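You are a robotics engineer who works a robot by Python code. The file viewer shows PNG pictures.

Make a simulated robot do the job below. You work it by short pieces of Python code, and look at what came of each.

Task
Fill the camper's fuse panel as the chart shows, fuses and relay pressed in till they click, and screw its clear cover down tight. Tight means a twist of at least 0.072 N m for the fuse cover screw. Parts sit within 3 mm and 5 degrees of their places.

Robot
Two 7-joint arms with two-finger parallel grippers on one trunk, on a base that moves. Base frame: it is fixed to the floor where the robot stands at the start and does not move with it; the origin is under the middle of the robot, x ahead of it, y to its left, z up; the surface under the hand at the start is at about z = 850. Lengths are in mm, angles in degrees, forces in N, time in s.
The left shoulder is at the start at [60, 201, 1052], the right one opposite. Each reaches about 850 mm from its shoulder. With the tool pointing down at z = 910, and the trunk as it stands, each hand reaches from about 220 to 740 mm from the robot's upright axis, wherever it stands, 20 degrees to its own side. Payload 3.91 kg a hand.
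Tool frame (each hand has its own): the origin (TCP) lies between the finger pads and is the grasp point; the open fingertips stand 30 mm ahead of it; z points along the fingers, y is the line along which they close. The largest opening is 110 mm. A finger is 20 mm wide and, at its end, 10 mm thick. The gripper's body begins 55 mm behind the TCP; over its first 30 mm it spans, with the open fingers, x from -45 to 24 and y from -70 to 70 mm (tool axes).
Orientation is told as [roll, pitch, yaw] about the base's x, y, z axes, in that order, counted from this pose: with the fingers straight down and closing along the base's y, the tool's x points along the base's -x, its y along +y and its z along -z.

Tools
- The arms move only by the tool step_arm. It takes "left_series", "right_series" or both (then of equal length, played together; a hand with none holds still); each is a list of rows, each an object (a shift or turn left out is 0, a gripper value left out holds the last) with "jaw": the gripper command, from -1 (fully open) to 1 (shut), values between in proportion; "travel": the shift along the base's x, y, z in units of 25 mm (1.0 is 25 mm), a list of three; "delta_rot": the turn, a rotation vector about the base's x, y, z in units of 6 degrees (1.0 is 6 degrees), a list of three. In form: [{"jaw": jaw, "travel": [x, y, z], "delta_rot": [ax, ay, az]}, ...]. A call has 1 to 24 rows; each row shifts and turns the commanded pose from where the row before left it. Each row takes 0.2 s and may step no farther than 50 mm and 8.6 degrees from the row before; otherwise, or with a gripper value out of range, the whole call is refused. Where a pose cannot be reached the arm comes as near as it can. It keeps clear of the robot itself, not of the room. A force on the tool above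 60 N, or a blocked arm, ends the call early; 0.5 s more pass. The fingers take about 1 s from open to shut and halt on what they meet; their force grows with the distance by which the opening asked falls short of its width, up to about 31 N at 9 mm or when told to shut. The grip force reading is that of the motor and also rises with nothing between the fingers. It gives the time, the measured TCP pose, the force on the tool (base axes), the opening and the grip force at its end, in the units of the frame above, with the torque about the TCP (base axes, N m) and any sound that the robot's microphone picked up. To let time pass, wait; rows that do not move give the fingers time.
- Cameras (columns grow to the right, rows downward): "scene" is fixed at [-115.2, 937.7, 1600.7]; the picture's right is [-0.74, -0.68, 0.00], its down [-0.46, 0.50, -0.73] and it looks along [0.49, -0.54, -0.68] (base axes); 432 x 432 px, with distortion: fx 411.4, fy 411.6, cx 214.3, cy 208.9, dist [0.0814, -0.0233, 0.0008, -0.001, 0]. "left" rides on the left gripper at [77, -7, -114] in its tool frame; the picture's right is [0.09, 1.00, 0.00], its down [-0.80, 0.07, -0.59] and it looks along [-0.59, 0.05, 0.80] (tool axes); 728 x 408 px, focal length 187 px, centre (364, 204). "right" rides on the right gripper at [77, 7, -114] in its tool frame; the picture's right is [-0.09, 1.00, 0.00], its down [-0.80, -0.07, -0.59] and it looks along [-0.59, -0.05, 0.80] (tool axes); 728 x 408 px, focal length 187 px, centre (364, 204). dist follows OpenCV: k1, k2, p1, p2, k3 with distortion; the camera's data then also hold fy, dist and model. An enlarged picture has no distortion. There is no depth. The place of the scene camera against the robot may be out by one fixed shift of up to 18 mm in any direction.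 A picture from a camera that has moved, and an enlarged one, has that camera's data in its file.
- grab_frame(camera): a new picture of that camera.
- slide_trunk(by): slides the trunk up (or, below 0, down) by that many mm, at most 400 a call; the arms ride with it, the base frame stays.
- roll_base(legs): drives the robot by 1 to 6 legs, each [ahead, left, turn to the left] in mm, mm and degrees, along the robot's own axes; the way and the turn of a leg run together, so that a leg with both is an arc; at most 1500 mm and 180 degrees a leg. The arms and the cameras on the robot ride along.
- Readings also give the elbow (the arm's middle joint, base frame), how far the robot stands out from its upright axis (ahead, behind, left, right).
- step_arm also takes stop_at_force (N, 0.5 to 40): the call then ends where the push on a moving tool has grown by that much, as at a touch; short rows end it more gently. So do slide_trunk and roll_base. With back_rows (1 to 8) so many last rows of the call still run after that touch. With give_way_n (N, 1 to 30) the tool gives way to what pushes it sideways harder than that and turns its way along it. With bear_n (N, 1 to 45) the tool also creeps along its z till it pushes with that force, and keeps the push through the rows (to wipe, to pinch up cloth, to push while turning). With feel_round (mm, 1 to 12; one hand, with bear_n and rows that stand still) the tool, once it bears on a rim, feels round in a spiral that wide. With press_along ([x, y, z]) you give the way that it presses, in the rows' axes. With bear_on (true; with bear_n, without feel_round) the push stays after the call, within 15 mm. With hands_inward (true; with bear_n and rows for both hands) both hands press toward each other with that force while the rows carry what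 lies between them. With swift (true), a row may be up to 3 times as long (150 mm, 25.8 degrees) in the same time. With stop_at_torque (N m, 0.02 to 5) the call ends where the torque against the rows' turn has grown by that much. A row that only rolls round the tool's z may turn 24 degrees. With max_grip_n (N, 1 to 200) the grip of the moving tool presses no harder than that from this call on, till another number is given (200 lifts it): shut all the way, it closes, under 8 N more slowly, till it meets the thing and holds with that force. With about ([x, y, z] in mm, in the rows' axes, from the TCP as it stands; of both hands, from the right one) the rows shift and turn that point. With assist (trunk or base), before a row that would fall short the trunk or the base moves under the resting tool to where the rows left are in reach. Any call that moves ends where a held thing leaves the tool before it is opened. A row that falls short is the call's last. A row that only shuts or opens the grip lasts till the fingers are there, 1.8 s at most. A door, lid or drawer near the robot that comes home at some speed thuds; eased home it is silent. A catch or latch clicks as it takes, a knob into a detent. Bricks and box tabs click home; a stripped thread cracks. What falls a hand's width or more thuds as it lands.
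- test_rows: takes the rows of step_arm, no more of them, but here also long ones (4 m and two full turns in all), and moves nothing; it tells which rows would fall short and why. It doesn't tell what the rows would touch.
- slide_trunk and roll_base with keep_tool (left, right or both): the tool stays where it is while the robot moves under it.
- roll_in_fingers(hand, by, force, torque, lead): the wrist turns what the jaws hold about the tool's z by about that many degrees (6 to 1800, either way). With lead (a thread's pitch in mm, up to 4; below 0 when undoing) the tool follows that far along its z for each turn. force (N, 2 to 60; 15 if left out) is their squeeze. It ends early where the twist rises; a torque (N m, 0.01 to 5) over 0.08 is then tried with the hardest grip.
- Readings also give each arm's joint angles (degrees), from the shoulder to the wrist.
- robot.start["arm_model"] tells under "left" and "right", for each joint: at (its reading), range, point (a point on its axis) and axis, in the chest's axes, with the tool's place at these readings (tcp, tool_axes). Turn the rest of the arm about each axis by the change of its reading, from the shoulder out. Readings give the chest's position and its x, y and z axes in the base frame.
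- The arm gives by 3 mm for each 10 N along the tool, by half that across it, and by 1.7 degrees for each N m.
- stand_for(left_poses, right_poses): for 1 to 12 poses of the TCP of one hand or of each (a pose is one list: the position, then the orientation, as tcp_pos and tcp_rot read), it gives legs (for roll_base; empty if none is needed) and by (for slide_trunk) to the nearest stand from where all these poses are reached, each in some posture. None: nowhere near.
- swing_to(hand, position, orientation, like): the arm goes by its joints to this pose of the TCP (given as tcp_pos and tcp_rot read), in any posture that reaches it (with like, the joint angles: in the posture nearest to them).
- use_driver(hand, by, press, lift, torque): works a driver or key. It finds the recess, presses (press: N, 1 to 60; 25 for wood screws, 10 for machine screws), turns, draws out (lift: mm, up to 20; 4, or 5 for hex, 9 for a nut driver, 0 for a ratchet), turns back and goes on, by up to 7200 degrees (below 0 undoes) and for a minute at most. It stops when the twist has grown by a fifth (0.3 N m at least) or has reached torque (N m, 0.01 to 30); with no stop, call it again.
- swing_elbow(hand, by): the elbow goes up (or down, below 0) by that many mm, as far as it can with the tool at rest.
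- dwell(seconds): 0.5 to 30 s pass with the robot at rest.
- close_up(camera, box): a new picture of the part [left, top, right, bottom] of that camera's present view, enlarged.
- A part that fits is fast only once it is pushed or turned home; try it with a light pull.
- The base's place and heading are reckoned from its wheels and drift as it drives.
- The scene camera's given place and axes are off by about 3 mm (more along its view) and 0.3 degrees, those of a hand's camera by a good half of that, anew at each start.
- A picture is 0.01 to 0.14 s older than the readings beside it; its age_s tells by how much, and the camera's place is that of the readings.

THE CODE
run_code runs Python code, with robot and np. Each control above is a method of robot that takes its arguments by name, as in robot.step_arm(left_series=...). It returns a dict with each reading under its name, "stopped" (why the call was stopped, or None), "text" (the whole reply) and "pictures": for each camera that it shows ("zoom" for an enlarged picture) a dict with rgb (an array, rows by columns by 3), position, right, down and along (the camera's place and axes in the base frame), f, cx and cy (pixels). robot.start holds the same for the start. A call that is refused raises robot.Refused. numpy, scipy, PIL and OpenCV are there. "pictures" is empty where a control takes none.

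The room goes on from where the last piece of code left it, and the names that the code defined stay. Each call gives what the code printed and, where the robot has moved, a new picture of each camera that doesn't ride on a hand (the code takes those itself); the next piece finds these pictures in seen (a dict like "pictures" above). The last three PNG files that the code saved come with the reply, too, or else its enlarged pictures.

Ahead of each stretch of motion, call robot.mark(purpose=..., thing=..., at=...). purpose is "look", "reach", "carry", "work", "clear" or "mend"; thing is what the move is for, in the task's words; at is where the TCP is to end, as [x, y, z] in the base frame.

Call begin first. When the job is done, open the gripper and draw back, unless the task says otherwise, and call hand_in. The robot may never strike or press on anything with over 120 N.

Request:
begin()

```text
The code runs in /workdir/runs/start0.
t: 0.0
left_tcp_pos: [286.5, 342.7, 1129.3]
left_tcp_rot: [0.0, 0.0, 0.0]
left_wrist_force: [0.3, -0.2, 0.4]
left_moment: [0.0, -0.01, 0.02]
left_grip_width: 110.2
left_grasp_force: 0.1
left_joint angles: [4.7, -14.4, -3.0, 106.9, -20.7, 85.1, -6.3]
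left_elbow: [-21.5, 308.5, 1361.3]
right_tcp_pos: [308.2, 18.8, 1175.8]
right_tcp_rot: [0.0, 0.0, 0.0]
right_wrist_force: [-0.4, 0.4, 0.5]
right_moment: [-0.03, -0.02, 0.01]
right_grip_width: 110.1
right_grasp_force: 0.0
right_joint angles: [-59.9, 18.0, -10.0, 88.5, -9.7, 89.3, 51.4]
right_elbow: [111.0, -227.7, 1383.5]
trunk travel left (down, up): [-496.0, 94.0]
robot x, y, heading: [2.1, 2.4, -0.1]
stands out: [361.0, 287.0, 412.0, 296.0]
chest position: [1.1, 2.6, 1051.8]
chest axes: [[1.0, 0.0, -0.0008], [0.0, 1.0, -0.0007], [0.0008, 0.0007, 1.0]]
at 0 s; pictures: scene
```

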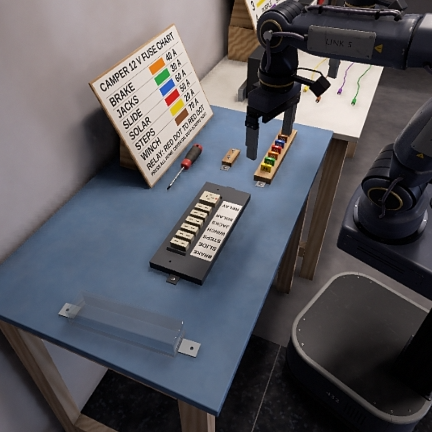

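```python
from PIL import Image
import cv2, json
print(robot.start.keys())
def save(p,name):
    Image.fromarray(np.asarray(p['rgb']).astype(np.uint8)).save(name)
r=robot.close_up(camera='scene',box=[85,20,225,190]); print(r['text']); save(r['pictures']['zoom'],'a.png')
r=robot.close_up(camera='scene',box=[140,170,260,290]); save(r['pictures']['zoom'],'b.png')
r=robot.close_up(camera='scene',box=[210,110,310,210]); save(r['pictures']['zoom'],'c.png')
p=r['pictures']['zoom']; print({k:v for k,v in p.items() if k!='rgb'}, p['rgb'].shape)
print(robot.start['arm_model'])
```

```text
dict_keys(['stopped', 'text', 't', 'left_tcp_pos', 'left_tcp_rot', 'left_wrist_force', 'left_moment', 'left_grip_width', 'left_grasp_force', 'left_joint angles', 'left_elbow', 'right_tcp_pos', 'right_tcp_rot', 'right_wrist_force', 'right_moment', 'right_grip_width', 'right_grasp_force', 'right_joint angles', 'right_elbow', 'trunk travel left (down, up)', 'robot x, y, heading', 'stands out', 'chest position', 'chest axes', 'pictures', 'arm_model'])
2.58 times; it has an f, cx and cy of its own
{'position': array([-115.2,  937.7, 1600.7]), 'right': array([-0.7378, -0.6751,  0.    ]), 'down': array([-0.4598,  0.5025, -0.7321]), 'along': array([ 0.4942, -0.5401, -0.6812]), 'f': 1782.7, 'cx': 18.7, 'cy': 426.8, 'age_s': 0.022} (432, 432, 3)
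{'left': {'at': [4.71, -14.41, -2.98, 106.86, -20.69, 85.09, -6.27], 'range': [[-129.0, 129.0], [-84.0, 118.0], [-147.0, 147.0], [2.0, 152.0], [-164.0, 164.0], [-115.0, 115.0], [-172.0, 172.0]], 'point': [[59.3, 145.6, -150.8], [59.2, 200.6, 0.4], [34.0, 232.3, 93.4], [-24.9, 306.2, 310.3], [74.0, 317.0, 301.9], [284.1, 340.1, 283.9], [284.2, 340.2, 213.9]], 'axis': [[-0.0007, 0.3422, 0.9396], [-0.0818, 0.9365, -0.3411], [0.2487, -0.3123, -0.9169], [-0.1319, 0.9269, -0.3514], [-0.9905, -0.1088, 0.0847], [-0.1092, 0.994, 0.0006], [-0.0008, -0.0007, 1.0]], 'slides': [False, False, False, False, False, False, False], 'tcp': [284.3, 340.3, 78.9], 'tool_axes': [[-1.0, 0.0, -0.0008], [0.0, 1.0, 0.0007], [0.0008, 0.0007, -1.0]]}, 'right': {'at': [-59.88, 18.03, -9.99, 88.46, -9.66, 89.31, 51.38], 'range': [[-129.0, 129.0], [-84.0, 118.0], [-147.0, 147.0], [2.0, 152.0], [-164.0, 164.0], [-115.0, 115.0], [-172.0, 172.0]], 'point': [[59.3, -146.9, -151.0], [59.2, -202.2, 0.1], [74.8, -209.8, 100.0], [111.4, -227.7, 333.1], [173.7, -149.7, 332.0], [306.1, 16.1, 329.7], [306.2, 16.2, 259.7]], 'axis': [[0.0007, 0.3436, -0.9391], [-0.8651, 0.4713, 0.1718], [0.1545, -0.0754, 0.9851], [-0.7692, 0.6166, 0.1678], [0.624, 0.7813, -0.0109], [-0.7814, 0.6241, 0.0], [0.0007, 0.0009, -1.0]], 'slides': [False, False, False, False, False, False, False], 'tcp': [306.3, 16.3, 124.7], 'tool_axes': [[-1.0, -0.0001, -0.0007], [-0.0001, 1.0, 0.0009], [0.0007, 0.0009, -1.0]]}}
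at 0 s; pictures: a.png, b.png, c.png
```

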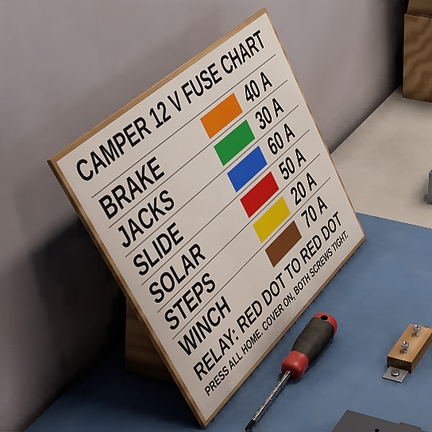

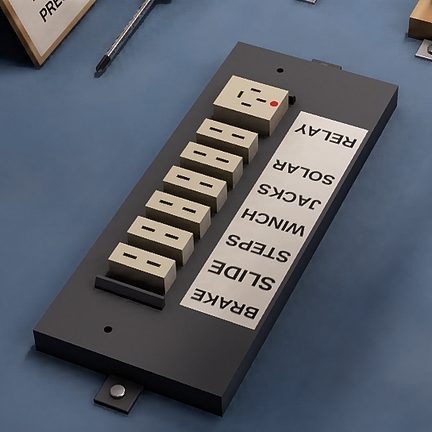

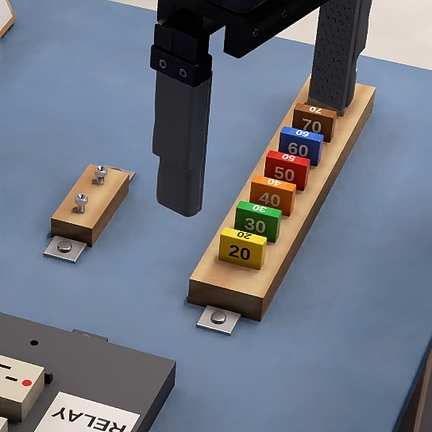

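```python
L0=robot.grab_frame(camera='left')['pictures']['left']; R0=robot.grab_frame(camera='right')['pictures']['right']
save(L0,'a.png'); save(R0,'b.png')
for p in (L0,R0): print({k:v for k,v in p.items() if k!='rgb'})
r=robot.close_up(camera='scene',box=[50,250,210,410]); save(r['pictures']['zoom'],'c.png')
```

```text
{'position': array([ 209.9,  335. , 1243.7]), 'right': array([-0.0882,  0.9961,  0.0011]), 'down': array([0.8009, 0.0702, 0.5948]), 'along': array([ 0.5923,  0.0534, -0.8039]), 'f': 187.4, 'cx': 364.0, 'cy': 204.0, 'age_s': 0.045}
{'position': array([ 232.9,   23.7, 1289.6]), 'right': array([ 0.0876,  0.9961, -0.0018]), 'down': array([ 0.8014, -0.0694,  0.5941]), 'along': array([ 0.5917, -0.0535, -0.8044]), 'f': 187.4, 'cx': 364.0, 'cy': 204.0, 'age_s': 0.016}
at 0 s; pictures: a.png, b.png, c.png
```

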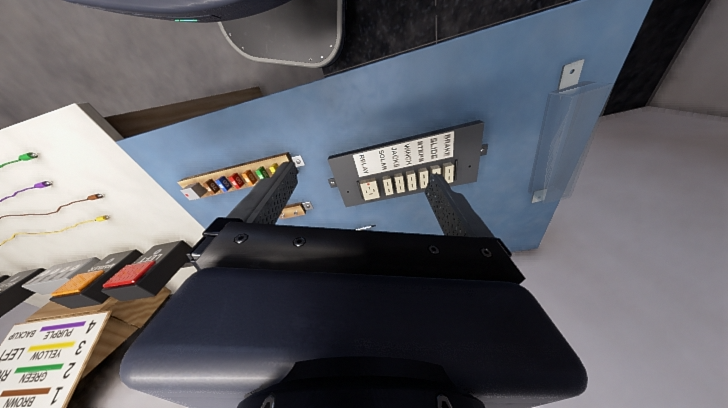

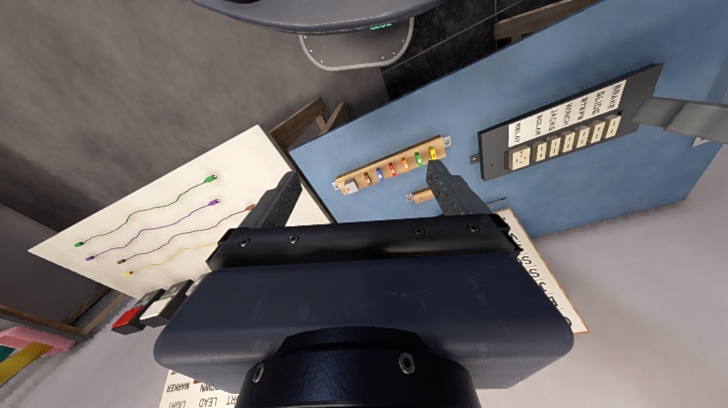

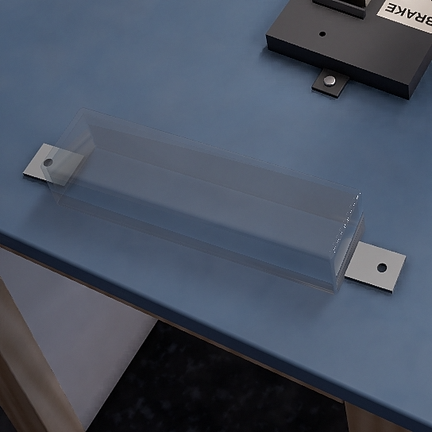

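```python
def ray(p,u,v):
    if 'dist' in p:
        K=np.array([[p['f'],0,p['cx']],[0,p.get('fy',p['f']),p['cy']],[0,0,1]])
        x,y=cv2.undistortPoints(np.array([[[u,v]]],float),K,np.array(p['dist'],float))[0,0]
    else:
        x=(u-p['cx'])/p['f']; y=(v-p['cy'])/p['f']
    d=np.array(p['along'])+x*np.array(p['right'])+y*np.array(p['down'])
    return np.array(p['position'],float), d/np.linalg.norm(d)
def onz(p,u,v,z):
    o,d=ray(p,u,v); return o+d*(z-o[2])/d[2]
def tri(*obs):
    A=np.zeros((3,3));b=np.zeros(3);rs=[]
    for p,u,v in obs:
        o,d=ray(p,u,v); M=np.eye(3)-np.outer(d,d);A+=M;b+=M@o;rs.append((o,M))
    X=np.linalg.solve(A,b)
    return X,[round(float(np.linalg.norm(M@(X-o))),2) for o,M in rs]
def proj(p,X):
    d=np.array(X,float)-p['position']; z=d@p['along']
    return np.array([p['cx']+p['f']*(d@p['right'])/z, p['cy']+p['f']*(d@p['down'])/z])
def zoom(cam,box,name=None):
    p=robot.close_up(camera=cam,box=[float(b) for b in box])['pictures']['zoom']
    if name: save(p,name)
    return p
np.set_printoptions(precision=2,suppress=True)
Lp=zoom('left',[320,110,500,215],'a.png')
Rr=zoom('right',[325,125,465,215],'b.png')
Rp=zoom('right',[460,55,680,195],'c.png')
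for p in (Lp,Rr,Rp): print(p['rgb'].shape,p['f'],p['cx'],p['cy'])
print(robot.start['pictures']['scene'].keys())
```

```text
(408, 728, 3) 728.3 185.3 365.3
(408, 728, 3) 849.6 223.5 358.1
(408, 728, 3) 546.2 -236.3 434.2
dict_keys(['position', 'right', 'down', 'along', 'f', 'cx', 'cy', 'fy', 'dist', 'model', 'age_s', 'rgb'])
at 0 s; pictures: a.png, b.png, c.png
```

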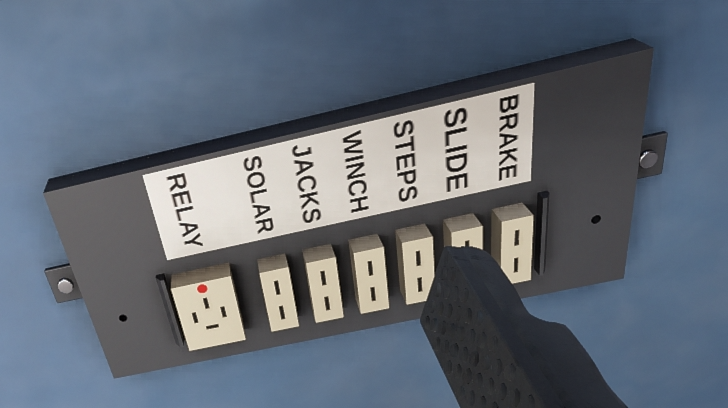

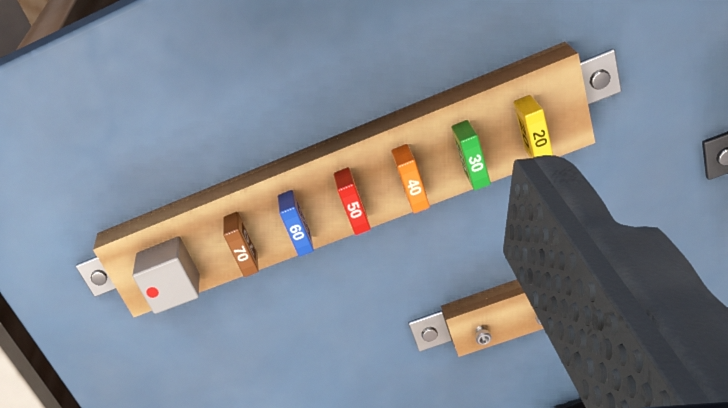

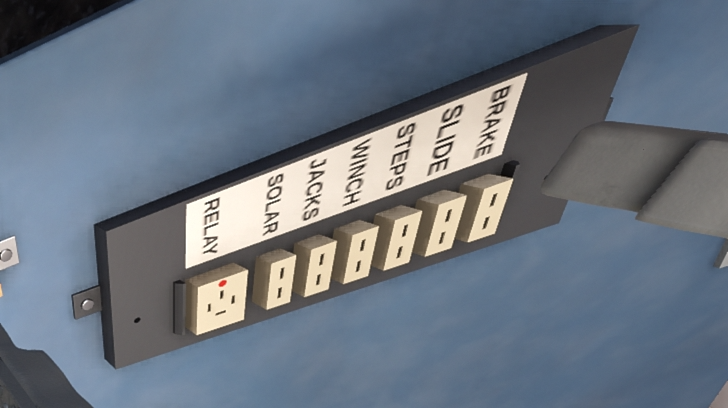

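```python
La=zoom('left',[330,150,451,218],'a.png')
Lb=zoom('left',[390,130,511,198],'b.png')
Ra=zoom('right',[480,115,601,183],'c.png')
Rb=zoom('right',[540,95,661,163])
print(tri((Lp,123,318),(Rp,137,320)),tri((Lp,202,289),(Rp,222,284)),tri((Lp,516,237),(Rp,493,201)),tri((Lp,516,264),(Rp,486,222.5)),tri((Lp,65,286),(Rp,87,305)))
```

```text
(array([455.95, 318.45, 863.34]), [1.05, 1.05]) (array([422.35, 363.88, 878.7 ]), [0.81, 0.81]) (array([376.82, 535.58, 874.2 ]), [0.34, 0.34]) (array([392.84, 541.5 , 874.08]), [0.86, 0.86]) (array([444.88, 281.06, 849.48]), [0.7, 0.7])
at 0 s; pictures: a.png, b.png, c.png
```

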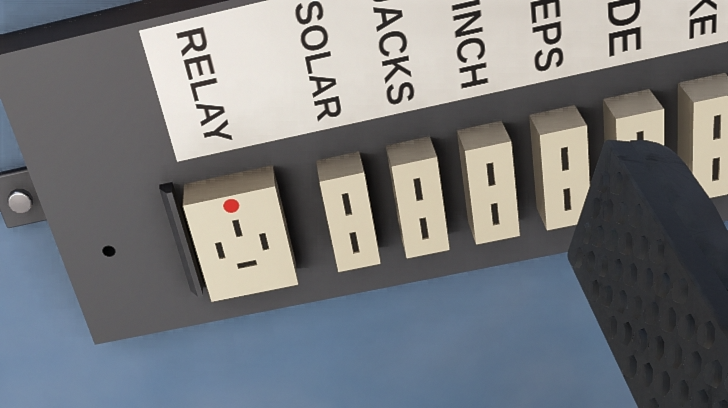

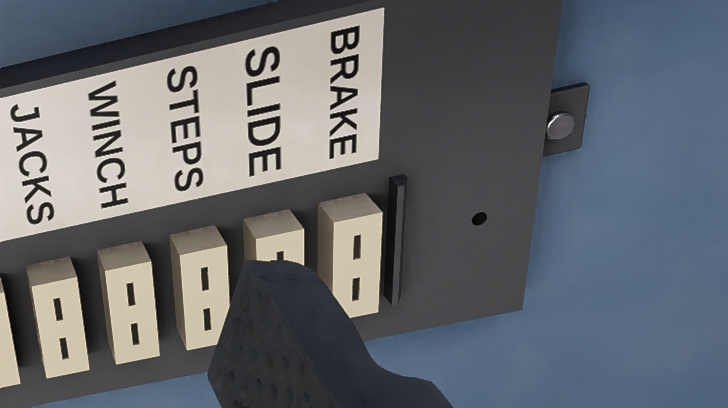

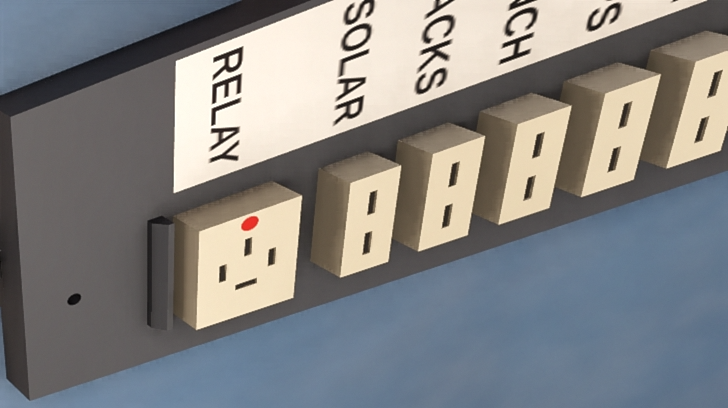

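```python
save(Rb,'a.png')
Lr=zoom('left',[175,142,310,218],'b.png')
Rr2=zoom('right',[330,135,451,203],'c.png')
```

```text
at 0 s; pictures: a.png, b.png, c.png
```

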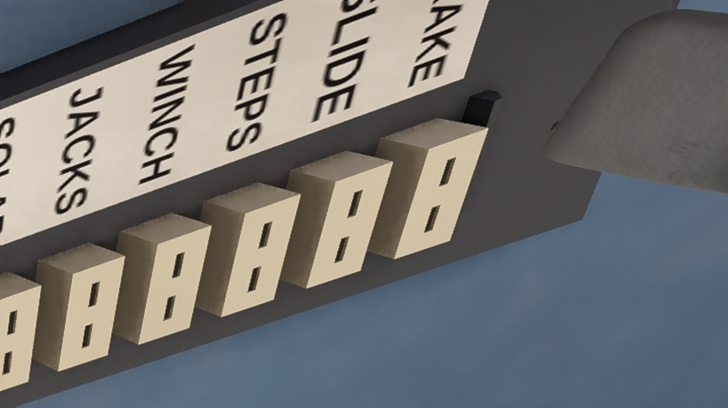

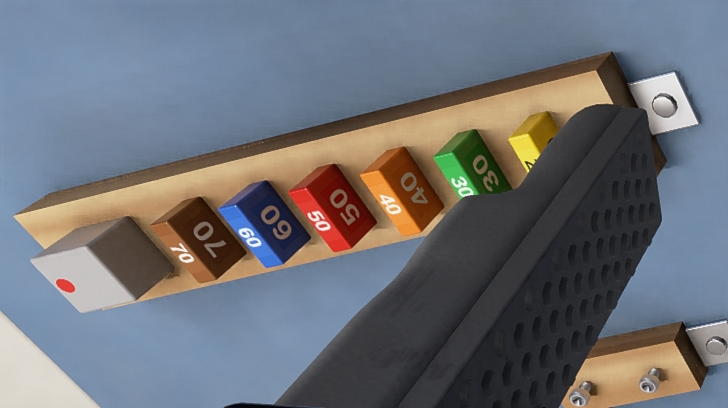

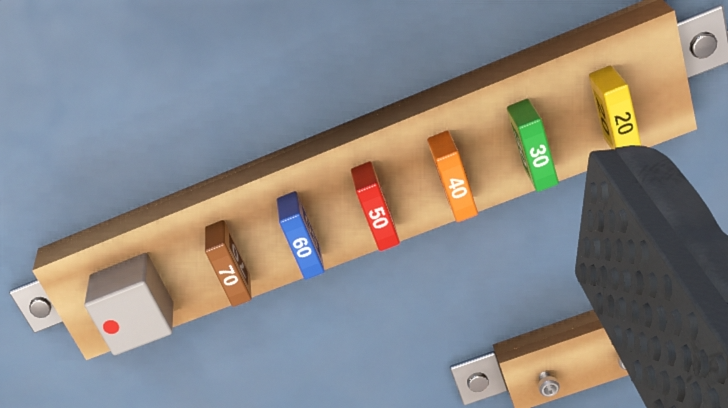

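```python
Sa=zoom('scene',[155,210,227,282],'a.png')
Sb=zoom('scene',[175,175,247,247],'b.png')
Sr=zoom('scene',[235,120,307,192],'c.png')
```

```text
at 0 s; pictures: a.png, b.png, c.png
```

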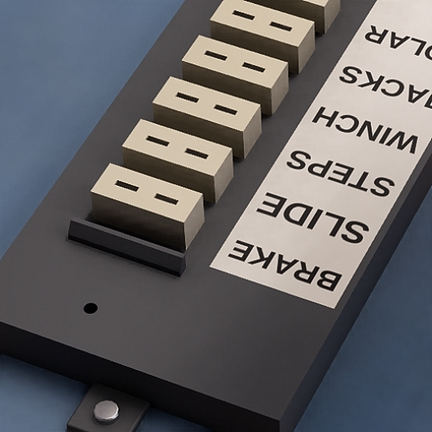

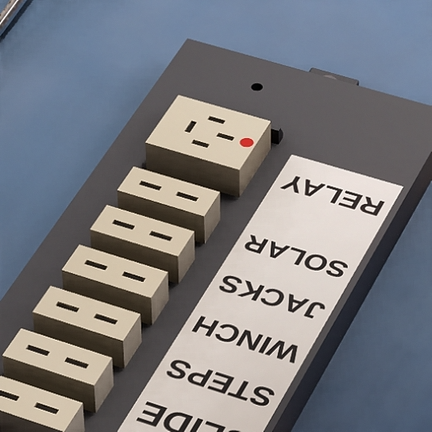

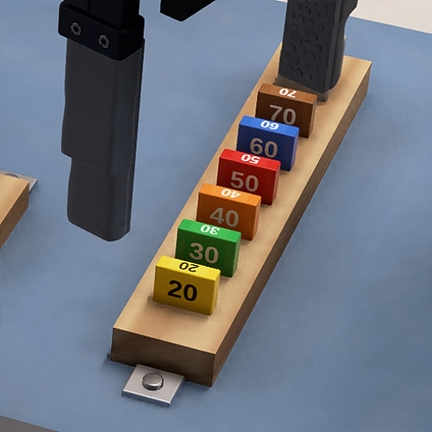

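```python
T={}
T['hole1']=[(La,109,251),(Ra,74,299),(Sb,257,87)]
T['dot']=[(La,231,206),(Ra,250,223.5),(Sb,246.5,142.5)]
T['r1']=[(La,237.5,228),(Ra,248,247),(Sb,225,137)]
T['r2']=[(La,221,250),(Ra,222.5,273.5),(Sb,216,120.5)]
T['r3']=[(La,264,241.5),(Ra,271.5,256.5),(Sb,200.5,143.5)]
T['r4']=[(La,247,264.5),(Ra,246,284.5),(Sb,191,126.5)]
T['solarA']=[(La,347,204),(Ra,372,202.5),(Sb,187.5,196.5)]
T['solarB']=[(La,354.5,242.5),(Ra,367.5,242.5),(Sb,150,185)]
T['jacksA']=[(La,418,189),(Ra,453.5,174.5),(Sb,161,236)]
T['jacksB']=[(La,424,228.5),(Ra,446.5,216),(Sb,123,224)]
T['winchA']=[(La,490.5,174),(Ra,538,145),(Sb,134,276.5)]
T['winchB']=[(La,495,214),(Ra,529,188),(Sb,95.5,264.5)]
T['stepsA']=[(La,565,159),(Ra,625.5,114.5),(Sb,106,319)]
T['stepsB']=[(La,567.5,199.5),(Ra,614.5,159),(Sb,67,306.5)]
T['brakeA']=[(Lb,357,247),(Rb,448.5,171),(Sa,166,199)]
T['brakeB']=[(Lb,355.5,289),(Rb,432.5,218.5),(Sa,127,186)]
T['hole2']=[(Lb,479.5,218.5),(Sa,90.5,308.5)]
T['bolt1']=[(La,20,202),(Rp,87,305)]
T['bolt2']=[(Lb,561,126),(Sa,106,410)]
T['rbolt']=[(Lr,664,105),(Rr2,703.5,46),(Sr,153,379)]
T['rdot']=[(Lr,66,286),(Rr2,111,327)]
T['70']=[(Lr,182,254),(Rr2,229,275),(Sr,286.5,92)]
T['60']=[(Lr,250,237),(Rr2,301,246),(Sr,269,124.5)]
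T['50']=[(Lr,319,221),(Rr2,377,217),(Sr,250,158.5)]
T['40']=[(Lr,390,205),(Rr2,456,187),(Sr,229.5,193)]
T['30']=[(Lr,463,187),(Rr2,538,156),(Sr,209,229)]
T['20']=[(Rr2,622,123),(Sr,187,266)]
T['screw1']=[(Lr,579,398),(Rr2,550,387)]
for k,v in T.items():
    X,e=tri(*v[:2]); X3,e3=tri(*v)
    print(k,X,e,X3,e3)
```

```text
hole1 [455.9  318.54 863.48] [1.02, 1.02] [446.84 311.63 881.86] [7.91, 5.2, 5.44]
dot [421.8  363.88 879.21] [0.95, 0.95] [413.58 355.1  897.62] [7.62, 5.4, 4.94]
r1 [431.57 367.38 878.63] [0.89, 0.89] [422.93 358.4  897.2 ] [7.67, 5.43, 5.01]
r2 [442.02 362.1  878.48] [0.94, 0.94] [432.95 353.26 897.15] [7.8, 5.47, 5.19]
r3 [436.54 378.08 878.57] [1.06, 1.06] [427.61 368.6  897.35] [7.64, 5.56, 4.99]
r4 [447.42 372.74 878.88] [1.02, 1.02] [438.09 363.5  897.48] [7.68, 5.48, 5.04]
solarA [418.05 407.24 877.63] [0.95, 0.95] [409.33 396.13 897.27] [7.57, 5.7, 4.6]
solarB [434.25 412.76 877.95] [1.14, 1.14] [425.19 401.65 897.31] [7.43, 5.75, 4.79]
jacksA [409.84 432.67 876.99] [0.86, 0.86] [401.28 420.28 897.02] [7.36, 5.73, 4.31]
jacksB [426.34 438.31 877.02] [1.09, 1.09] [417.27 425.77 897.01] [7.33, 5.84, 4.54]
winchA [401.49 458.23 876.44] [0.92, 0.92] [393.07 444.38 897.  ] [7.19, 5.82, 4.05]
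winchB [418.05 463.97 876.38] [1.07, 1.07] [409.05 449.95 896.89] [7.17, 5.89, 4.26]
stepsA [393.24 484.19 875.69] [1.03, 1.03] [384.85 468.68 896.9 ] [7.05, 5.9, 3.75]
stepsB [409.73 489.78 875.82] [1.11, 1.11] [400.82 474.21 896.81] [6.99, 5.92, 3.95]
brakeA [376.47 535.93 874.32] [0.96, 0.96] [368.59 517.22 896.38] [6.61, 5.83, 3.25]
brakeB [393.01 541.36 874.5 ] [1.04, 1.04] [384.42 522.59 896.29] [6.57, 5.8, 3.32]
hole2 [357.41 566.65 888.73] [0.53, 0.53] [357.41 566.65 888.73] [0.53, 0.53]
bolt1 [445.15 281.3  849.14] [0.8, 0.8] [445.15 281.3  849.14] [0.8, 0.8]
bolt2 [327.6  588.46 875.16] [0.22, 0.22] [327.6  588.46 875.16] [0.22, 0.22]
rbolt [395.05 204.44 849.89] [0.15, 0.15] [388.36 201.37 868.56] [8.81, 4.3, 6.24]
rdot [475.89 -37.15 895.55] [0.76, 0.76] [475.89 -37.15 895.55] [0.76, 0.76]
70 [458.38  13.08 891.16] [0.91, 0.91] [450.86  15.75 906.72] [8.44, 3.12, 7.39]
60 [448.54  42.61 889.68] [0.89, 0.89] [441.01  44.45 905.77] [8.75, 3.28, 7.46]
50 [438.57  72.77 889.32] [0.88, 0.88] [431.33  73.66 905.18] [8.66, 3.32, 7.17]
40 [428.68 103.14 888.93] [0.94, 0.94] [421.75 103.13 904.79] [8.62, 3.54, 7.01]
30 [418.62 133.65 888.14] [0.65, 0.65] [411.8  132.73 904.4 ] [8.76, 3.67, 6.96]
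20 [400.99 157.26 908.07] [2.09, 2.09] [400.99 157.26 908.07] [2.09, 2.09]
screw1 [539.45 153.32 872.35] [1.06, 1.06] [539.45 153.32 872.35] [1.06, 1.06]
at 0 s; pictures: none, as the robot has not moved
```

```python
from scipy.optimize import least_squares
from scipy.spatial.transform import Rotation as Rot
def camid(p):
    P=np.array(p['position'])
    if P[2]>1500: return 0
    return 1 if P[1]>200 else 2
def corr(p,c):
    q=dict(p); R=Rot.from_rotvec(np.radians(c[3:6])).as_matrix()
    q['position']=np.array(p['position'])+c[:3]
    for k in('right','down','along'): q[k]=R@np.array(p[k])
    return q
keys=list(T.keys())
flat=[['dot','r1','r2','r3','r4'],[k for k in keys if k[-1] in 'AB'],['hole1','hole2'],['bolt1','bolt2','rbolt'],['70','60','50','40','30','20']]
def res(x):
    C=x[:18].reshape(3,6); X=x[18:].reshape(-1,3); r=[]
    for i,k in enumerate(keys):
        s=2.0 if k[0].isdigit() or 'bolt' in k else 0.8
        for p,u,v in T[k]:
            r+=list((proj(corr(p,C[camid(p)]),X[i])-[u,v])/s)
    r+=list(C[0]/[10,10,10,.3,.3,.3])+list(C[1]/[2,2,2,.25,.25,.25])+list(C[2]/[2,2,2,.25,.25,.25])
    for g in flat:
        z=np.array([X[keys.index(k),2] for k in g]); r+=list((z-z.mean())/0.1)
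    return np.array(r)
x0=np.r_[np.zeros(18),np.concatenate([tri(*T[k])[0] for k in keys])]
s=least_squares(res,x0); print(s.cost, len(s.fun)); print(s.x[:18].reshape(3,6))
P0=dict(zip(keys,s.x[18:].reshape(-1,3)))
for k in keys: print(k,P0[k])
for p in (L0,La,Lb,Lr,R0,Ra,Rb,Rr2): print(p['position'],np.round(p['along'],4).tolist(),p['f'],p['cx'],p['cy'])
```

```text
8.589140811337922 200
[[ 0.3  10.87 -6.65  0.28  0.05 -0.03]
 [ 0.24 -1.24 -1.47 -0.    0.04 -0.  ]
 [-0.26  0.81  1.73  0.24  0.06  0.08]]
hole1 [451.36 317.82 870.6 ]
dot [417.5  362.2  886.67]
r1 [426.89 365.45 886.63]
r2 [437.07 360.18 886.63]
r3 [431.71 375.87 886.65]
r4 [442.44 370.68 886.66]
solarA [413.11 404.   886.6 ]
solarB [429.23 409.61 886.61]
jacksA [404.83 428.6  886.59]
jacksB [421.07 434.16 886.59]
winchA [396.43 453.24 886.6 ]
winchB [412.66 458.84 886.59]
stepsA [388.02 478.05 886.6 ]
stepsB [404.23 483.62 886.6 ]
brakeA [371.24 527.51 886.59]
brakeB [387.34 532.9  886.59]
hole2 [363.73 575.93 870.59]
bolt1 [440.61 281.24 856.8 ]
bolt2 [332.86 598.43 856.8 ]
rbolt [391.86 205.58 856.79]
rdot [473.58 -34.2  898.12]
70 [456.72  15.26 892.98]
60 [446.18  45.16 892.97]
50 [436.04  75.22 892.97]
40 [426.08 105.4  892.97]
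30 [415.78 135.68 892.97]
20 [405.67 165.55 892.97]
screw1 [535.14 155.04 877.14]
[ 209.9  335.  1243.7] [0.5923, 0.0534, -0.8039] 187.4 364.0 204.0
[ 209.9  335.  1243.7] [0.5923, 0.0534, -0.8039] 1124.5 205.0 324.0
[ 209.9  335.  1243.7] [0.5923, 0.0534, -0.8039] 1124.5 -155.0 444.0
[ 209.9  335.  1243.7] [0.5923, 0.0534, -0.8039] 1006.1 1016.3 332.8
[ 232.9   23.7 1289.6] [0.5917, -0.0535, -0.8044] 187.4 364.0 204.0
[ 232.9   23.7 1289.6] [0.5917, -0.0535, -0.8044] 1124.5 -695.0 534.0
[ 232.9   23.7 1289.6] [0.5917, -0.0535, -0.8044] 1124.5 -1055.0 654.0
[ 232.9   23.7 1289.6] [0.5917, -0.0535, -0.8044] 1124.5 205.0 414.0
at 0 s; pictures: none, as the robot has not moved
```

```python
C0=s.x[:18].reshape(3,6).copy()
Ss=zoom('scene',[210,138,250,178],'a.png')
Sd=zoom('scene',[150,132,222,204],'b.png')
Sc=zoom('scene',[135,100,220,185],'c.png')
```

```text
at 0 s; pictures: a.png, b.png, c.png
```

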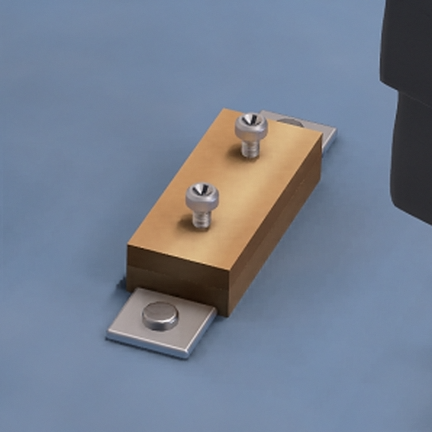

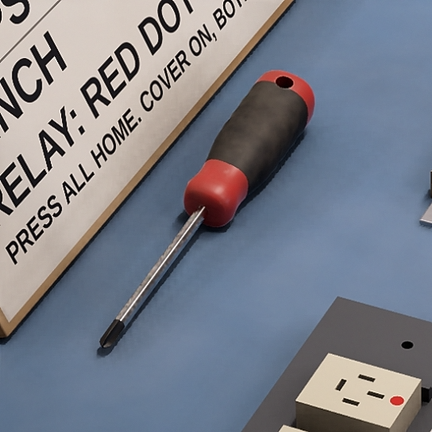

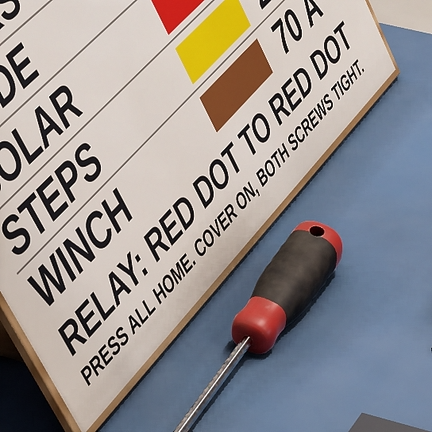

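```python
Sc1=zoom('scene',[52,280,124,352],'a.png')
Sc2=zoom('scene',[135,300,207,372],'b.png')
Lc=zoom('left',[480,50,660,215],'c.png')
```

```text
at 0 s; pictures: a.png, b.png, c.png
```

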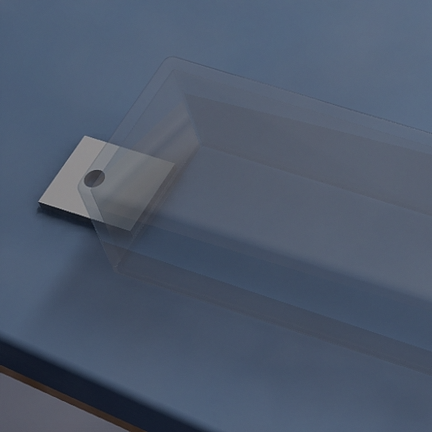

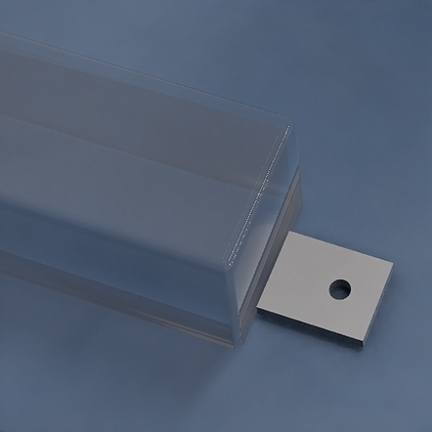

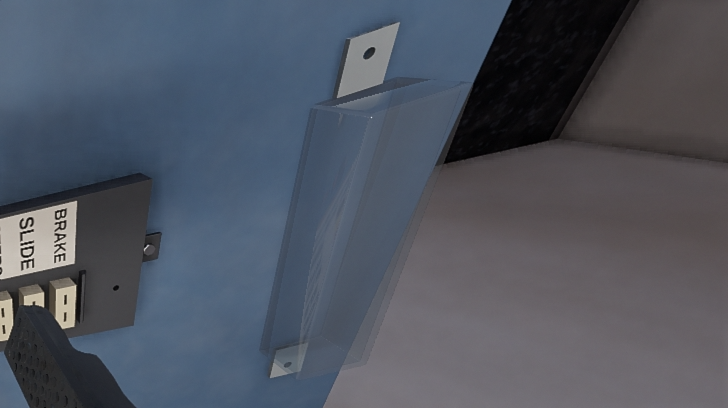

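```python
def cc(p): return corr(p,C0[camid(p)])
def tri0(*obs): return tri(*[(cc(p),u,v) for p,u,v in obs])
print('cover hole near',tri0((Sc2,340,289),(Lc,369.5,53)))
print('cover hole far',tri0((Sc1,94,178.5),(Lc,287.5,364.5)))
print('tab corner',tri0((Sc2,394,263),(Lc,347,39)),tri0((Sc2,363,341),(Lc,399.5,23)))
print('top corners',tri0((Sc2,293,120),(Lc,372,115)),tri0((Sc2,226,275),(Lc,472,82)))
print('bottom corners',tri0((Sc2,302,205),(Lc,311,105)),tri0((Sc2,241,348),(Lc,402,77)))
print('screws',tri0((Ss,251,120),(Lr,579,398),(Rr2,550,387)),tri0((Ss,202,191),(Lr,648,385)))
print('block corner',tri0((Ss,229,269),(Lr,672,340)),tri0((Ss,128,244),(Lr,700,389)))
print('driver tip',onz(cc(Sd),103,349,858),'neck',onz(cc(Sd),203,207,863),'end',onz(cc(Sd),291,82,866))
print('chart bottom',onz(cc(Sd),5,338,851),onz(cc(Sd),295,0,851))
S0=robot.start['pictures']['scene']
print('table corners',[onz(cc(S0),*uv,851) for uv in [(218,413),(333,132),(210,104),(0,314),(0,265)]])
print('rack corner',tri0((Sr,216,354),(Lr,597,68),(Rr2,674,12)),tri0((Sr,112,328),(Rr2,696,129)))
print('fuse 40 top corners',tri0((Lr,361,175),(Rr2,435,159)),tri0((Lr,378,170),(Rr2,455,153)),tri0((Lr,403,237),(Rr2,458,222)),tri0((Lr,421,232),(Rr2,478,216)))
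print('relay top',tri0((Lr,30,260),(Rr2,85,303)),tri0((Lr,86,245),(Rr2,145,281)),tri0((Lr,82,312),(Rr2,114,355)),tri0((Lr,136,300),(Rr2,171,335)))
```

```text
cover hole near (array([187.05, 685.25, 855.  ]), [0.04, 0.04])
cover hole far (array([436.8 , 795.71, 854.43]), [0.21, 0.21])
tab corner (array([181.18, 666.25, 852.96]), [0.21, 0.21]) (array([169.73, 692.94, 854.78]), [0.34, 0.34])
top corners (array([220.29, 670.27, 900.18]), [0.08, 0.08]) (array([197.94, 720.76, 898.53]), [0.1, 0.1])
bottom corners (array([219.65, 670.53, 849.72]), [0.01, 0.01]) (array([197.39, 719.93, 852.96]), [0.48, 0.48])
screws (array([535.32, 155.04, 877.54]), [0.77, 0.44, 0.35]) (array([524.62, 188.51, 877.02]), [0.27, 0.27])
block corner (array([505.7 , 198.73, 865.79]), [0.29, 0.29]) (array([533.46, 209.15, 866.5 ]), [0.15, 0.15])
driver tip [561.87 402.47 858.  ] neck [599.22 301.44 863.  ] end [638.12 199.69 866.  ]
chart bottom [607.73 422.51 851.  ] [706.55 126.37 851.  ]
table corners [array([ 72.94, 736.41, 851.  ]), array([ 381.46, -164.82,  851.  ]), array([804.36, -31.29, 851.  ]), array([532.92, 889.88, 851.  ]), array([654.82, 828.73, 851.  ])]
rack corner (array([372.2 , 186.35, 870.82]), [0.62, 0.71, 1.11]) (array([419.98, 202.49, 870.21]), [0.25, 0.25])
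fuse 40 top corners (array([414.31,  97.09, 891.68]), [0.13, 0.13]) (array([411.91, 104.37, 891.93]), [0.35, 0.35]) (array([440.71, 106.66, 893.18]), [0.04, 0.04]) (array([438.4 , 114.25, 892.92]), [0.42, 0.42])
relay top (array([461.83, -43.2 , 897.63]), [0.2, 0.2]) (array([453.29, -17.85, 897.46]), [0.37, 0.37]) (array([487.83, -35.  , 897.  ]), [0.18, 0.18]) (array([480.02, -10.23, 896.67]), [0.41, 0.41])
at 0 s; pictures: none, as the robot has not moved
```

```python
st=dict(robot.start)
R_BASE=np.diag([-1.,1.,-1.])
def Rof(rpy): return Rot.from_euler('xyz',rpy,degrees=True)
def longrows(p0,r0,wps):
    rows=[];p=np.array(p0,float);R=Rof(r0)
    for P,rpy in wps:
        R2=Rof(rpy); rows.append({'travel':list((np.array(P)-p)/25),'delta_rot':list(np.degrees((R2*R.inv()).as_rotvec())/6)}); p=np.array(P,float);R=R2
    return rows
Y=18.8
wps=[([405,165,960],[0,0,Y]),([405,165,905],[0,0,Y]),([457,15,960],[0,0,Y]),([457,15,905],[0,0,Y]),([471,-27,960],[0,0,Y]),([471,-27,960],[0,0,Y+90]),([471,-27,905],[0,0,Y+90])]
lr=longrows(st['left_tcp_pos'],st['left_tcp_rot'],wps)
print(robot.test_rows(left_series=lr)['text'])
for dy in (-120,-180,-240):
    rr=[{'travel':[0,dy/25,0]}]+[{} for _ in lr[1:]]
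    print(dy,robot.test_rows(left_series=lr,right_series=rr)['text'])
Lf1=zoom('left',[230,140,351,208],'a.png')
Lf2=zoom('left',[390,150,511,218],'b.png')
```

```text
every row is in reach
-120 every row is in reach
-180 every row is in reach
-240 every row is in reach
at 0 s; pictures: scene, a.png, b.png
```

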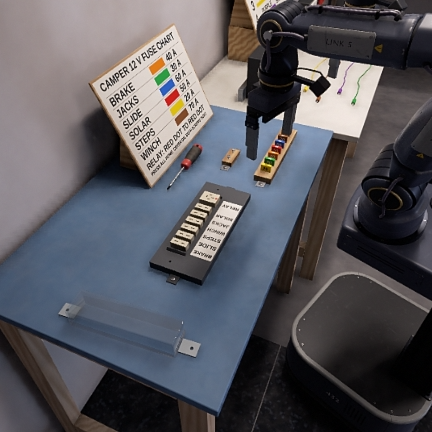

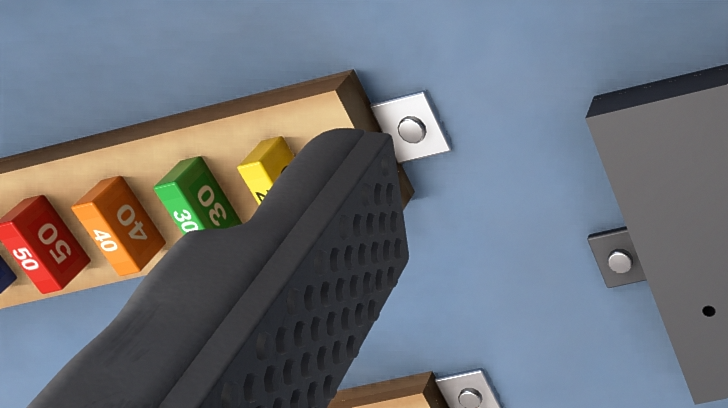

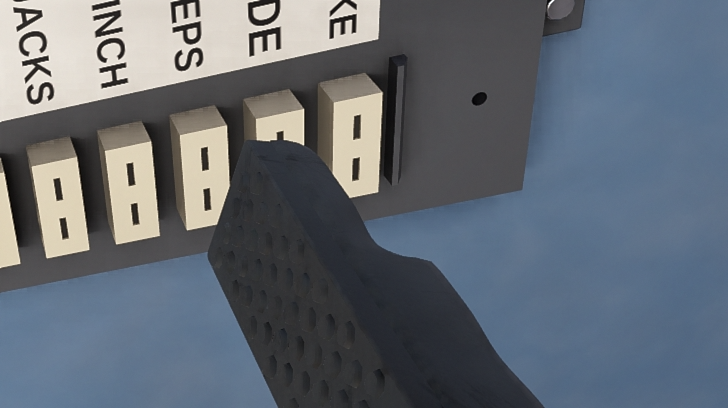

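```python
def toolR(rpy): return Rof(rpy).as_matrix()@R_BASE
def t2w(s,X,h='left'): return np.array(s[h+'_tcp_pos'])+toolR(s[h+'_tcp_rot'])@np.array(X,float)
def w2t(s,X,h='left'): return toolR(s[h+'_tcp_rot']).T@(np.array(X,float)-s[h+'_tcp_pos'])
def draw(p,lines,name,pts=(),q=None):
    im=np.ascontiguousarray(p['rgb']).astype(np.uint8).copy(); q=q or p
    for L in lines:
        uv=np.array([proj(q,X) for X in L])
        cv2.polylines(im,[np.round(uv*16).astype(np.int32)],False,(0,255,0),1,cv2.LINE_AA,4)
    for X in pts:
        uv=proj(q,X); cv2.circle(im,tuple(int(a) for a in np.round(uv*16)),24,(255,0,255),-1,cv2.LINE_AA,4)
    Image.fromarray(im).save(name)
def fing(s,h='left'):
    w=s[h+'_grip_width']/2; out=[]
    for g in(-1,1):
        out.append([t2w(s,X,h) for X in [(10,g*w,-30),(10,g*w,30),(-10,g*w,30),(-10,g*w,-30)]])
        out.append([t2w(s,X,h) for X in [(10,g*w,30),(10,g*(w+10),30),(10,g*(w+10),0),(10,g*w,0)]])
    return out
draw(Lf1,fing(st),'a.png');draw(Lf2,fing(st),'b.png')
Sf=zoom('scene',[230,90,310,170]); draw(Sf,fing(st),'c.png',q=cc(Sf))
```

```text
at 0 s; pictures: a.png, b.png, c.png
```

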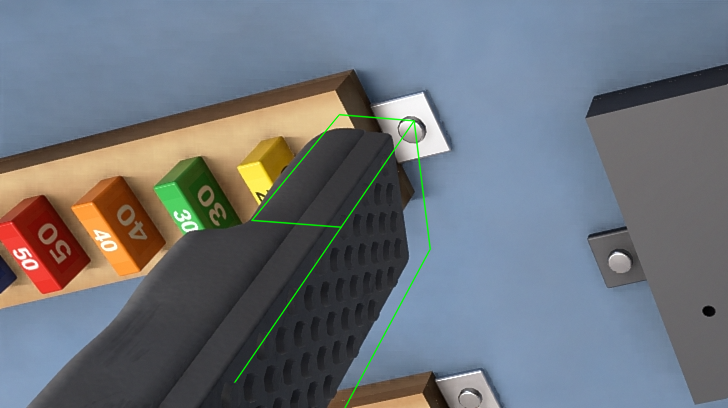

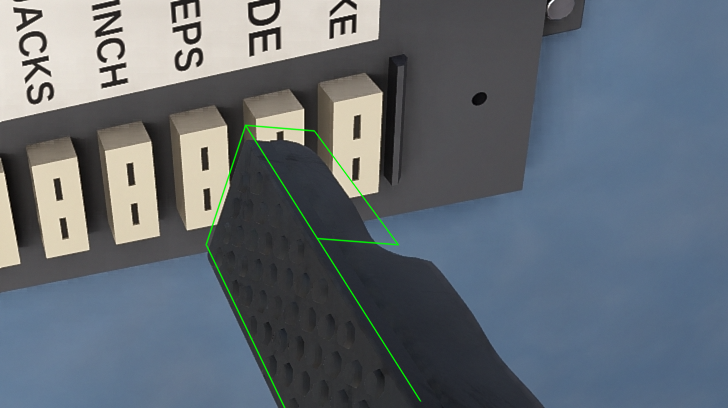

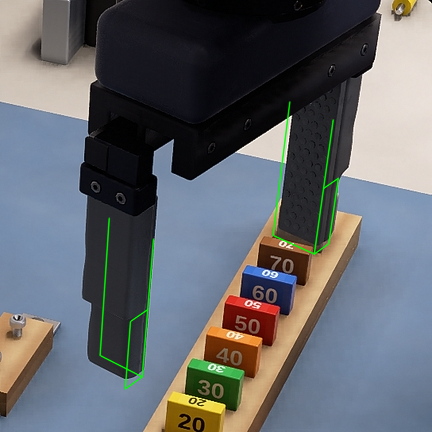

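```python
LOG=[]
def jaw(w): return float(np.clip(1-w/55,-1,1))
def show(r,h='left'):
    print('t',r['t'],'pos',r[h+'_tcp_pos'],'rot',r[h+'_tcp_rot'],'F',r[h+'_wrist_force'],'M',r[h+'_moment'],'w',r[h+'_grip_width'],'g',r[h+'_grasp_force'],'stop',r['stopped'])
    std=('t:','left_','right_','trunk','robot x','stands','chest')
    for l in r['text'].split('\n'):
        if l.strip() and (not l.startswith(std) or 'mean' in l): print('   >',l)
def upd(r,quiet=False):
    global st
    st=r; LOG.append({k:v for k,v in r.items() if k!='pictures'})
    if not quiet: show(r)
    return r
def path(p0,pts,rad=25):
    P=[np.array(p0,float)]+[np.array(p,float) for p in pts]; out=[P[0]]
    for i in range(1,len(P)-1):
        a,b,c=P[i-1],P[i],P[i+1]; la=np.linalg.norm(b-a); lc=np.linalg.norm(c-b)
        ra=min(rad,la*0.5); rc=min(rad,lc*0.5)
        A=b+(a-b)/max(la,1e-9)*ra; Cc=b+(c-b)/max(lc,1e-9)*rc
        for t in np.linspace(0,1,15): out.append((1-t)**2*A+2*t*(1-t)*b+t*t*Cc)
    out.append(P[-1]); out=np.array(out)
    return out,np.r_[0,np.cumsum(np.linalg.norm(np.diff(out,axis=0),axis=1))]
def mkrows(pts,rpy=None,w=None,h='left',v=36,rad=25,n=None,rspan=(0,1),wat=0,p0=None,r0=None):
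    p0=st[h+'_tcp_pos'] if p0 is None else p0; r0=st[h+'_tcp_rot'] if r0 is None else r0
    Q,S=path(p0,pts,rad); Lt=S[-1]
    rv=np.zeros(3) if rpy is None else np.degrees((Rof(rpy)*Rof(r0).inv()).as_rotvec())
    n=n or max(3,int(np.ceil(Lt/v))+2)
    while True:
        k=np.arange(n)+0.5; sp=np.minimum(1,np.minimum(k,n-k)/2.2); f=np.r_[0,np.cumsum(sp)]/sp.sum()
        X=np.array([np.interp(f*Lt,S,Q[:,i]) for i in range(3)]).T
        g=np.clip((f-rspan[0])/(rspan[1]-rspan[0]),0,1)
        if np.max(np.diff(g))*np.linalg.norm(rv)<8.3 and np.max(np.linalg.norm(np.diff(X,axis=0),axis=1))<49: break
        n+=1
    assert n<=24,n
    rows=[]
    for i in range(n):
        row={'travel':[float(a) for a in (X[i+1]-X[i])/25],'delta_rot':[float(a) for a in rv*(g[i+1]-g[i])/6]}
        if w is not None and f[i+1]>=wat: row['jaw']=jaw(w)
        rows.append(row)
    return rows
def go(pts,rpy=None,w=None,kw={},**k):
    return upd(robot.step_arm(left_series=mkrows(pts,rpy,w,**k),**kw))
def mark(purpose,thing,at): robot.mark(purpose=purpose,thing=thing,at=[float(a) for a in at])
def look(cam,X,name=None,zm=6):
    p=robot.grab_frame(camera=cam)['pictures'][cam]; u,v=proj(p,X); H,W=p['rgb'].shape[:2]
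    w=W/zm;h=H/zm; l=np.clip(u-w/2,0,W-w); t=np.clip(v-h/2,0,H-h)
    q=zoom(cam,[l,t,l+w,t+h],name); q['st']={k:v for k,v in st.items() if k not in('pictures','text')}; q['cam']=cam
    return q
mark('reach','yellow 20 A fuse',[405.7,165.5,906])
r=upd(robot.step_arm(left_series=mkrows([[365,235,1015]],[0,0,13]),right_series=mkrows([[308,-200,1176]],h='right')))
show(r,'right')
L1=robot.grab_frame(camera='left')['pictures']['left']; save(L1,'a.png')
L1a=look('left',[430,110,885],'b.png',4); L1b=look('left',[420,390,885],'c.png',4)
print(w2t(st,L1['position']),w2t(robot.start,L0['position']))
```

```text
Traceback (most recent call last):
  File "code14", line 50, in <module>
    r=upd(robot.step_arm(left_series=mkrows([[365,235,1015]],[0,0,13]),right_series=mkrows([[308,-200,1176]],h='right')))
          ~~~~~~~~~~~~~~^^^^^^^^^^^^^^^^^^^^^^^^^^^^^^^^^^^^^^^^^^^^^^^^^^^^^^^^^^^^^^^^^^^^^^^^^^^^^^^^^^^^^^^^^^^^^^^^
Refused: give rows for one hand, or as many for the one as for the other
at 0 s; pictures: none, as the robot has not moved
```

```python
r=upd(robot.step_arm(left_series=mkrows([[365,235,1015]],[0,0,13],n=9),right_series=mkrows([[308,-200,1176]],h='right',n=9)))
show(r,'right')
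L1=robot.grab_frame(camera='left')['pictures']['left']; save(L1,'a.png')
L1a=look('left',[430,110,885],'b.png',4); L1b=look('left',[420,390,885],'c.png',4)
print(w2t(st,L1['position']),w2t(robot.start,L0['position']))
```

```text
t 3.0 pos [365.3, 231.7, 1014.3] rot [0.3, 0.0, 13.3] F [-0.5, -0.4, 0.0] M [-0.01, 0.0, 0.01] w 110.2 g 0.1 stop None
   > left joints allow a turn about the tool's z of: [200.0, -140.0]
   > right joints allow a turn about the tool's z of: [140.0, -200.0]
t 3.0 pos [306.9, -201.2, 1175.3] rot [-0.1, 0.1, 0.0] F [0.1, 0.1, -0.6] M [-0.02, 0.02, -0.02] w 110.1 g 0.0 stop None
   > left joints allow a turn about the tool's z of: [200.0, -140.0]
   > right joints allow a turn about the tool's z of: [140.0, -200.0]
[  76.99   -6.48 -113.74] [  76.6   -7.7 -114.4]
at 3 s; pictures: scene, a.png, b.png, c.png
```

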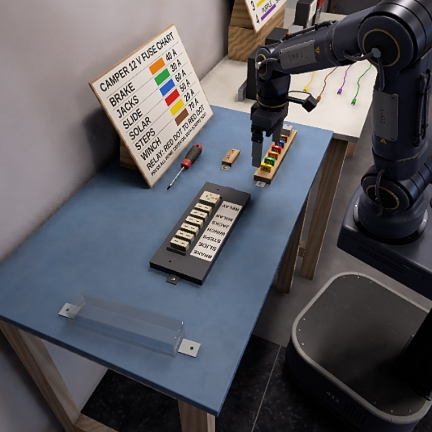

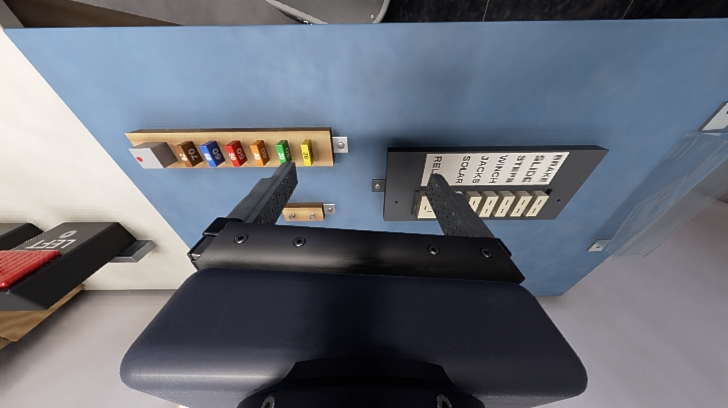

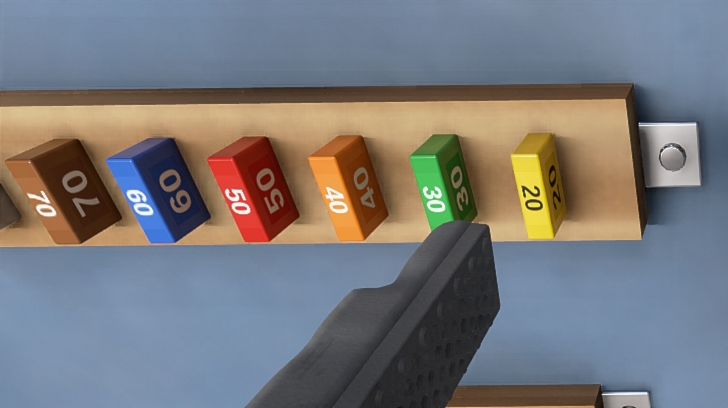

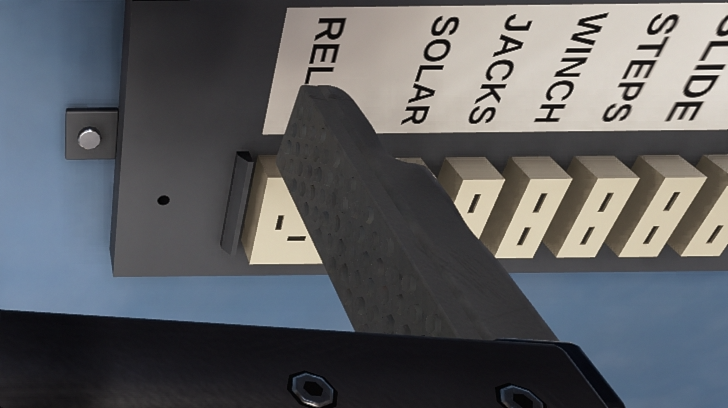

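```python
print(st['text'])
AM=robot.start['arm_model']
def fk(s,h='left',q=None):
    m=AM[h]; q=np.array(s[h+'_joint angles'] if q is None else q); dq=q-np.array(m['at'])
    X=np.array(m['tcp'],float); A=np.array(m['tool_axes'],float).T
    for i in range(6,-1,-1):
        R=Rot.from_rotvec(np.radians(dq[i])*np.array(m['axis'][i])/np.linalg.norm(m['axis'][i])).as_matrix(); p=np.array(m['point'][i])
        X=p+R@(X-p); A=R@A
    Cx=np.array(s['chest axes']).T
    return np.array(s['chest position'])+Cx@X, Rot.from_matrix(Cx@A@R_BASE).as_euler('xyz',degrees=True)
for s_ in (robot.start,st):
    for h in('left','right'): print(h,fk(s_,h),s_[h+'_tcp_pos'],s_[h+'_tcp_rot'])
def camR(p): return np.array([p['right'],p['down'],p['along']]).T
with np.printoptions(precision=4):
    print(toolR(st['left_tcp_rot']).T@camR(L1)); print(toolR([0,0,0]).T@camR(L0))
R1=robot.grab_frame(camera='right')['pictures']['right']
print(w2t(st,R1['position'],'right'),w2t(robot.start,R0['position'],'right'))
L1c=look('left',[412,150,885],'a.png',6); L1d=look('left',[392,490,885],'b.png',6)
R1a=look('right',[440,60,885],'c.png',6)
```

```text
t: 3.0
left_tcp_pos: [365.3, 231.7, 1014.3]
left_tcp_rot: [0.3, 0.0, 13.3]
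left_wrist_force: [-0.5, -0.4, 0.0]
left_moment: [-0.01, 0.0, 0.01]
left_grip_width: 110.2
left_grasp_force: 0.1
left_joint angles: [-0.4, 7.2, 5.4, 115.4, -23.8, 61.8, 31.1]
left_elbow: [101.4, 316.6, 1365.2]
right_tcp_pos: [306.9, -201.2, 1175.3]
right_tcp_rot: [-0.1, 0.1, 0.0]
right_wrist_force: [0.1, 0.1, -0.6]
right_moment: [-0.02, 0.02, -0.02]
right_grip_width: 110.1
right_grasp_force: 0.0
right_joint angles: [-46.2, -7.2, -18.9, 101.7, -20.1, 94.6, 27.7]
right_elbow: [30.0, -345.9, 1356.3]
left joints allow a turn about the tool's z of: [200.0, -140.0]
right joints allow a turn about the tool's z of: [140.0, -200.0]
trunk travel left (down, up): [-496.0, 94.0]
robot x, y, heading: [2.1, 2.4, -0.1]
stands out: [414.0, 287.0, 383.0, 421.0]
chest position: [0.4, -0.1, 1052.2]
chest axes: [[1.0, 0.0, -0.001], [0.0, 1.0, 0.0], [0.001, 0.0, 1.0]]
left (array([ 285.29,  342.92, 1129.97]), array([-0.  ,  0.06, -0.04])) [286.5, 342.7, 1129.3] [0.0, 0.0, 0.0]
right (array([ 307.46,   18.8 , 1176.21]), array([-0.01, -0.03, -0.  ])) [308.2, 18.8, 1175.8] [0.0, 0.0, 0.0]
left (array([ 363.16,  231.86, 1014.61]), array([ 0.27,  0.01, 13.15])) [365.3, 231.7, 1014.3] [0.3, 0.0, 13.3]
right (array([ 305.46, -201.82, 1176.22]), array([-0.02,  0.09, -0.01])) [306.9, -201.2, 1175.3] [-0.1, 0.1, 0.0]
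[[ 0.086  -0.8003 -0.5934]
 [ 0.9963  0.0703  0.0494]
 [ 0.0021 -0.5953  0.8035]]
[[ 0.0882 -0.8009 -0.5923]
 [ 0.9961  0.0702  0.0534]
 [-0.0011 -0.5948  0.8039]]
[  75.1     6.4  -114.58] [  75.3    4.9 -113.8]
at 3 s; pictures: a.png, b.png, c.png
```

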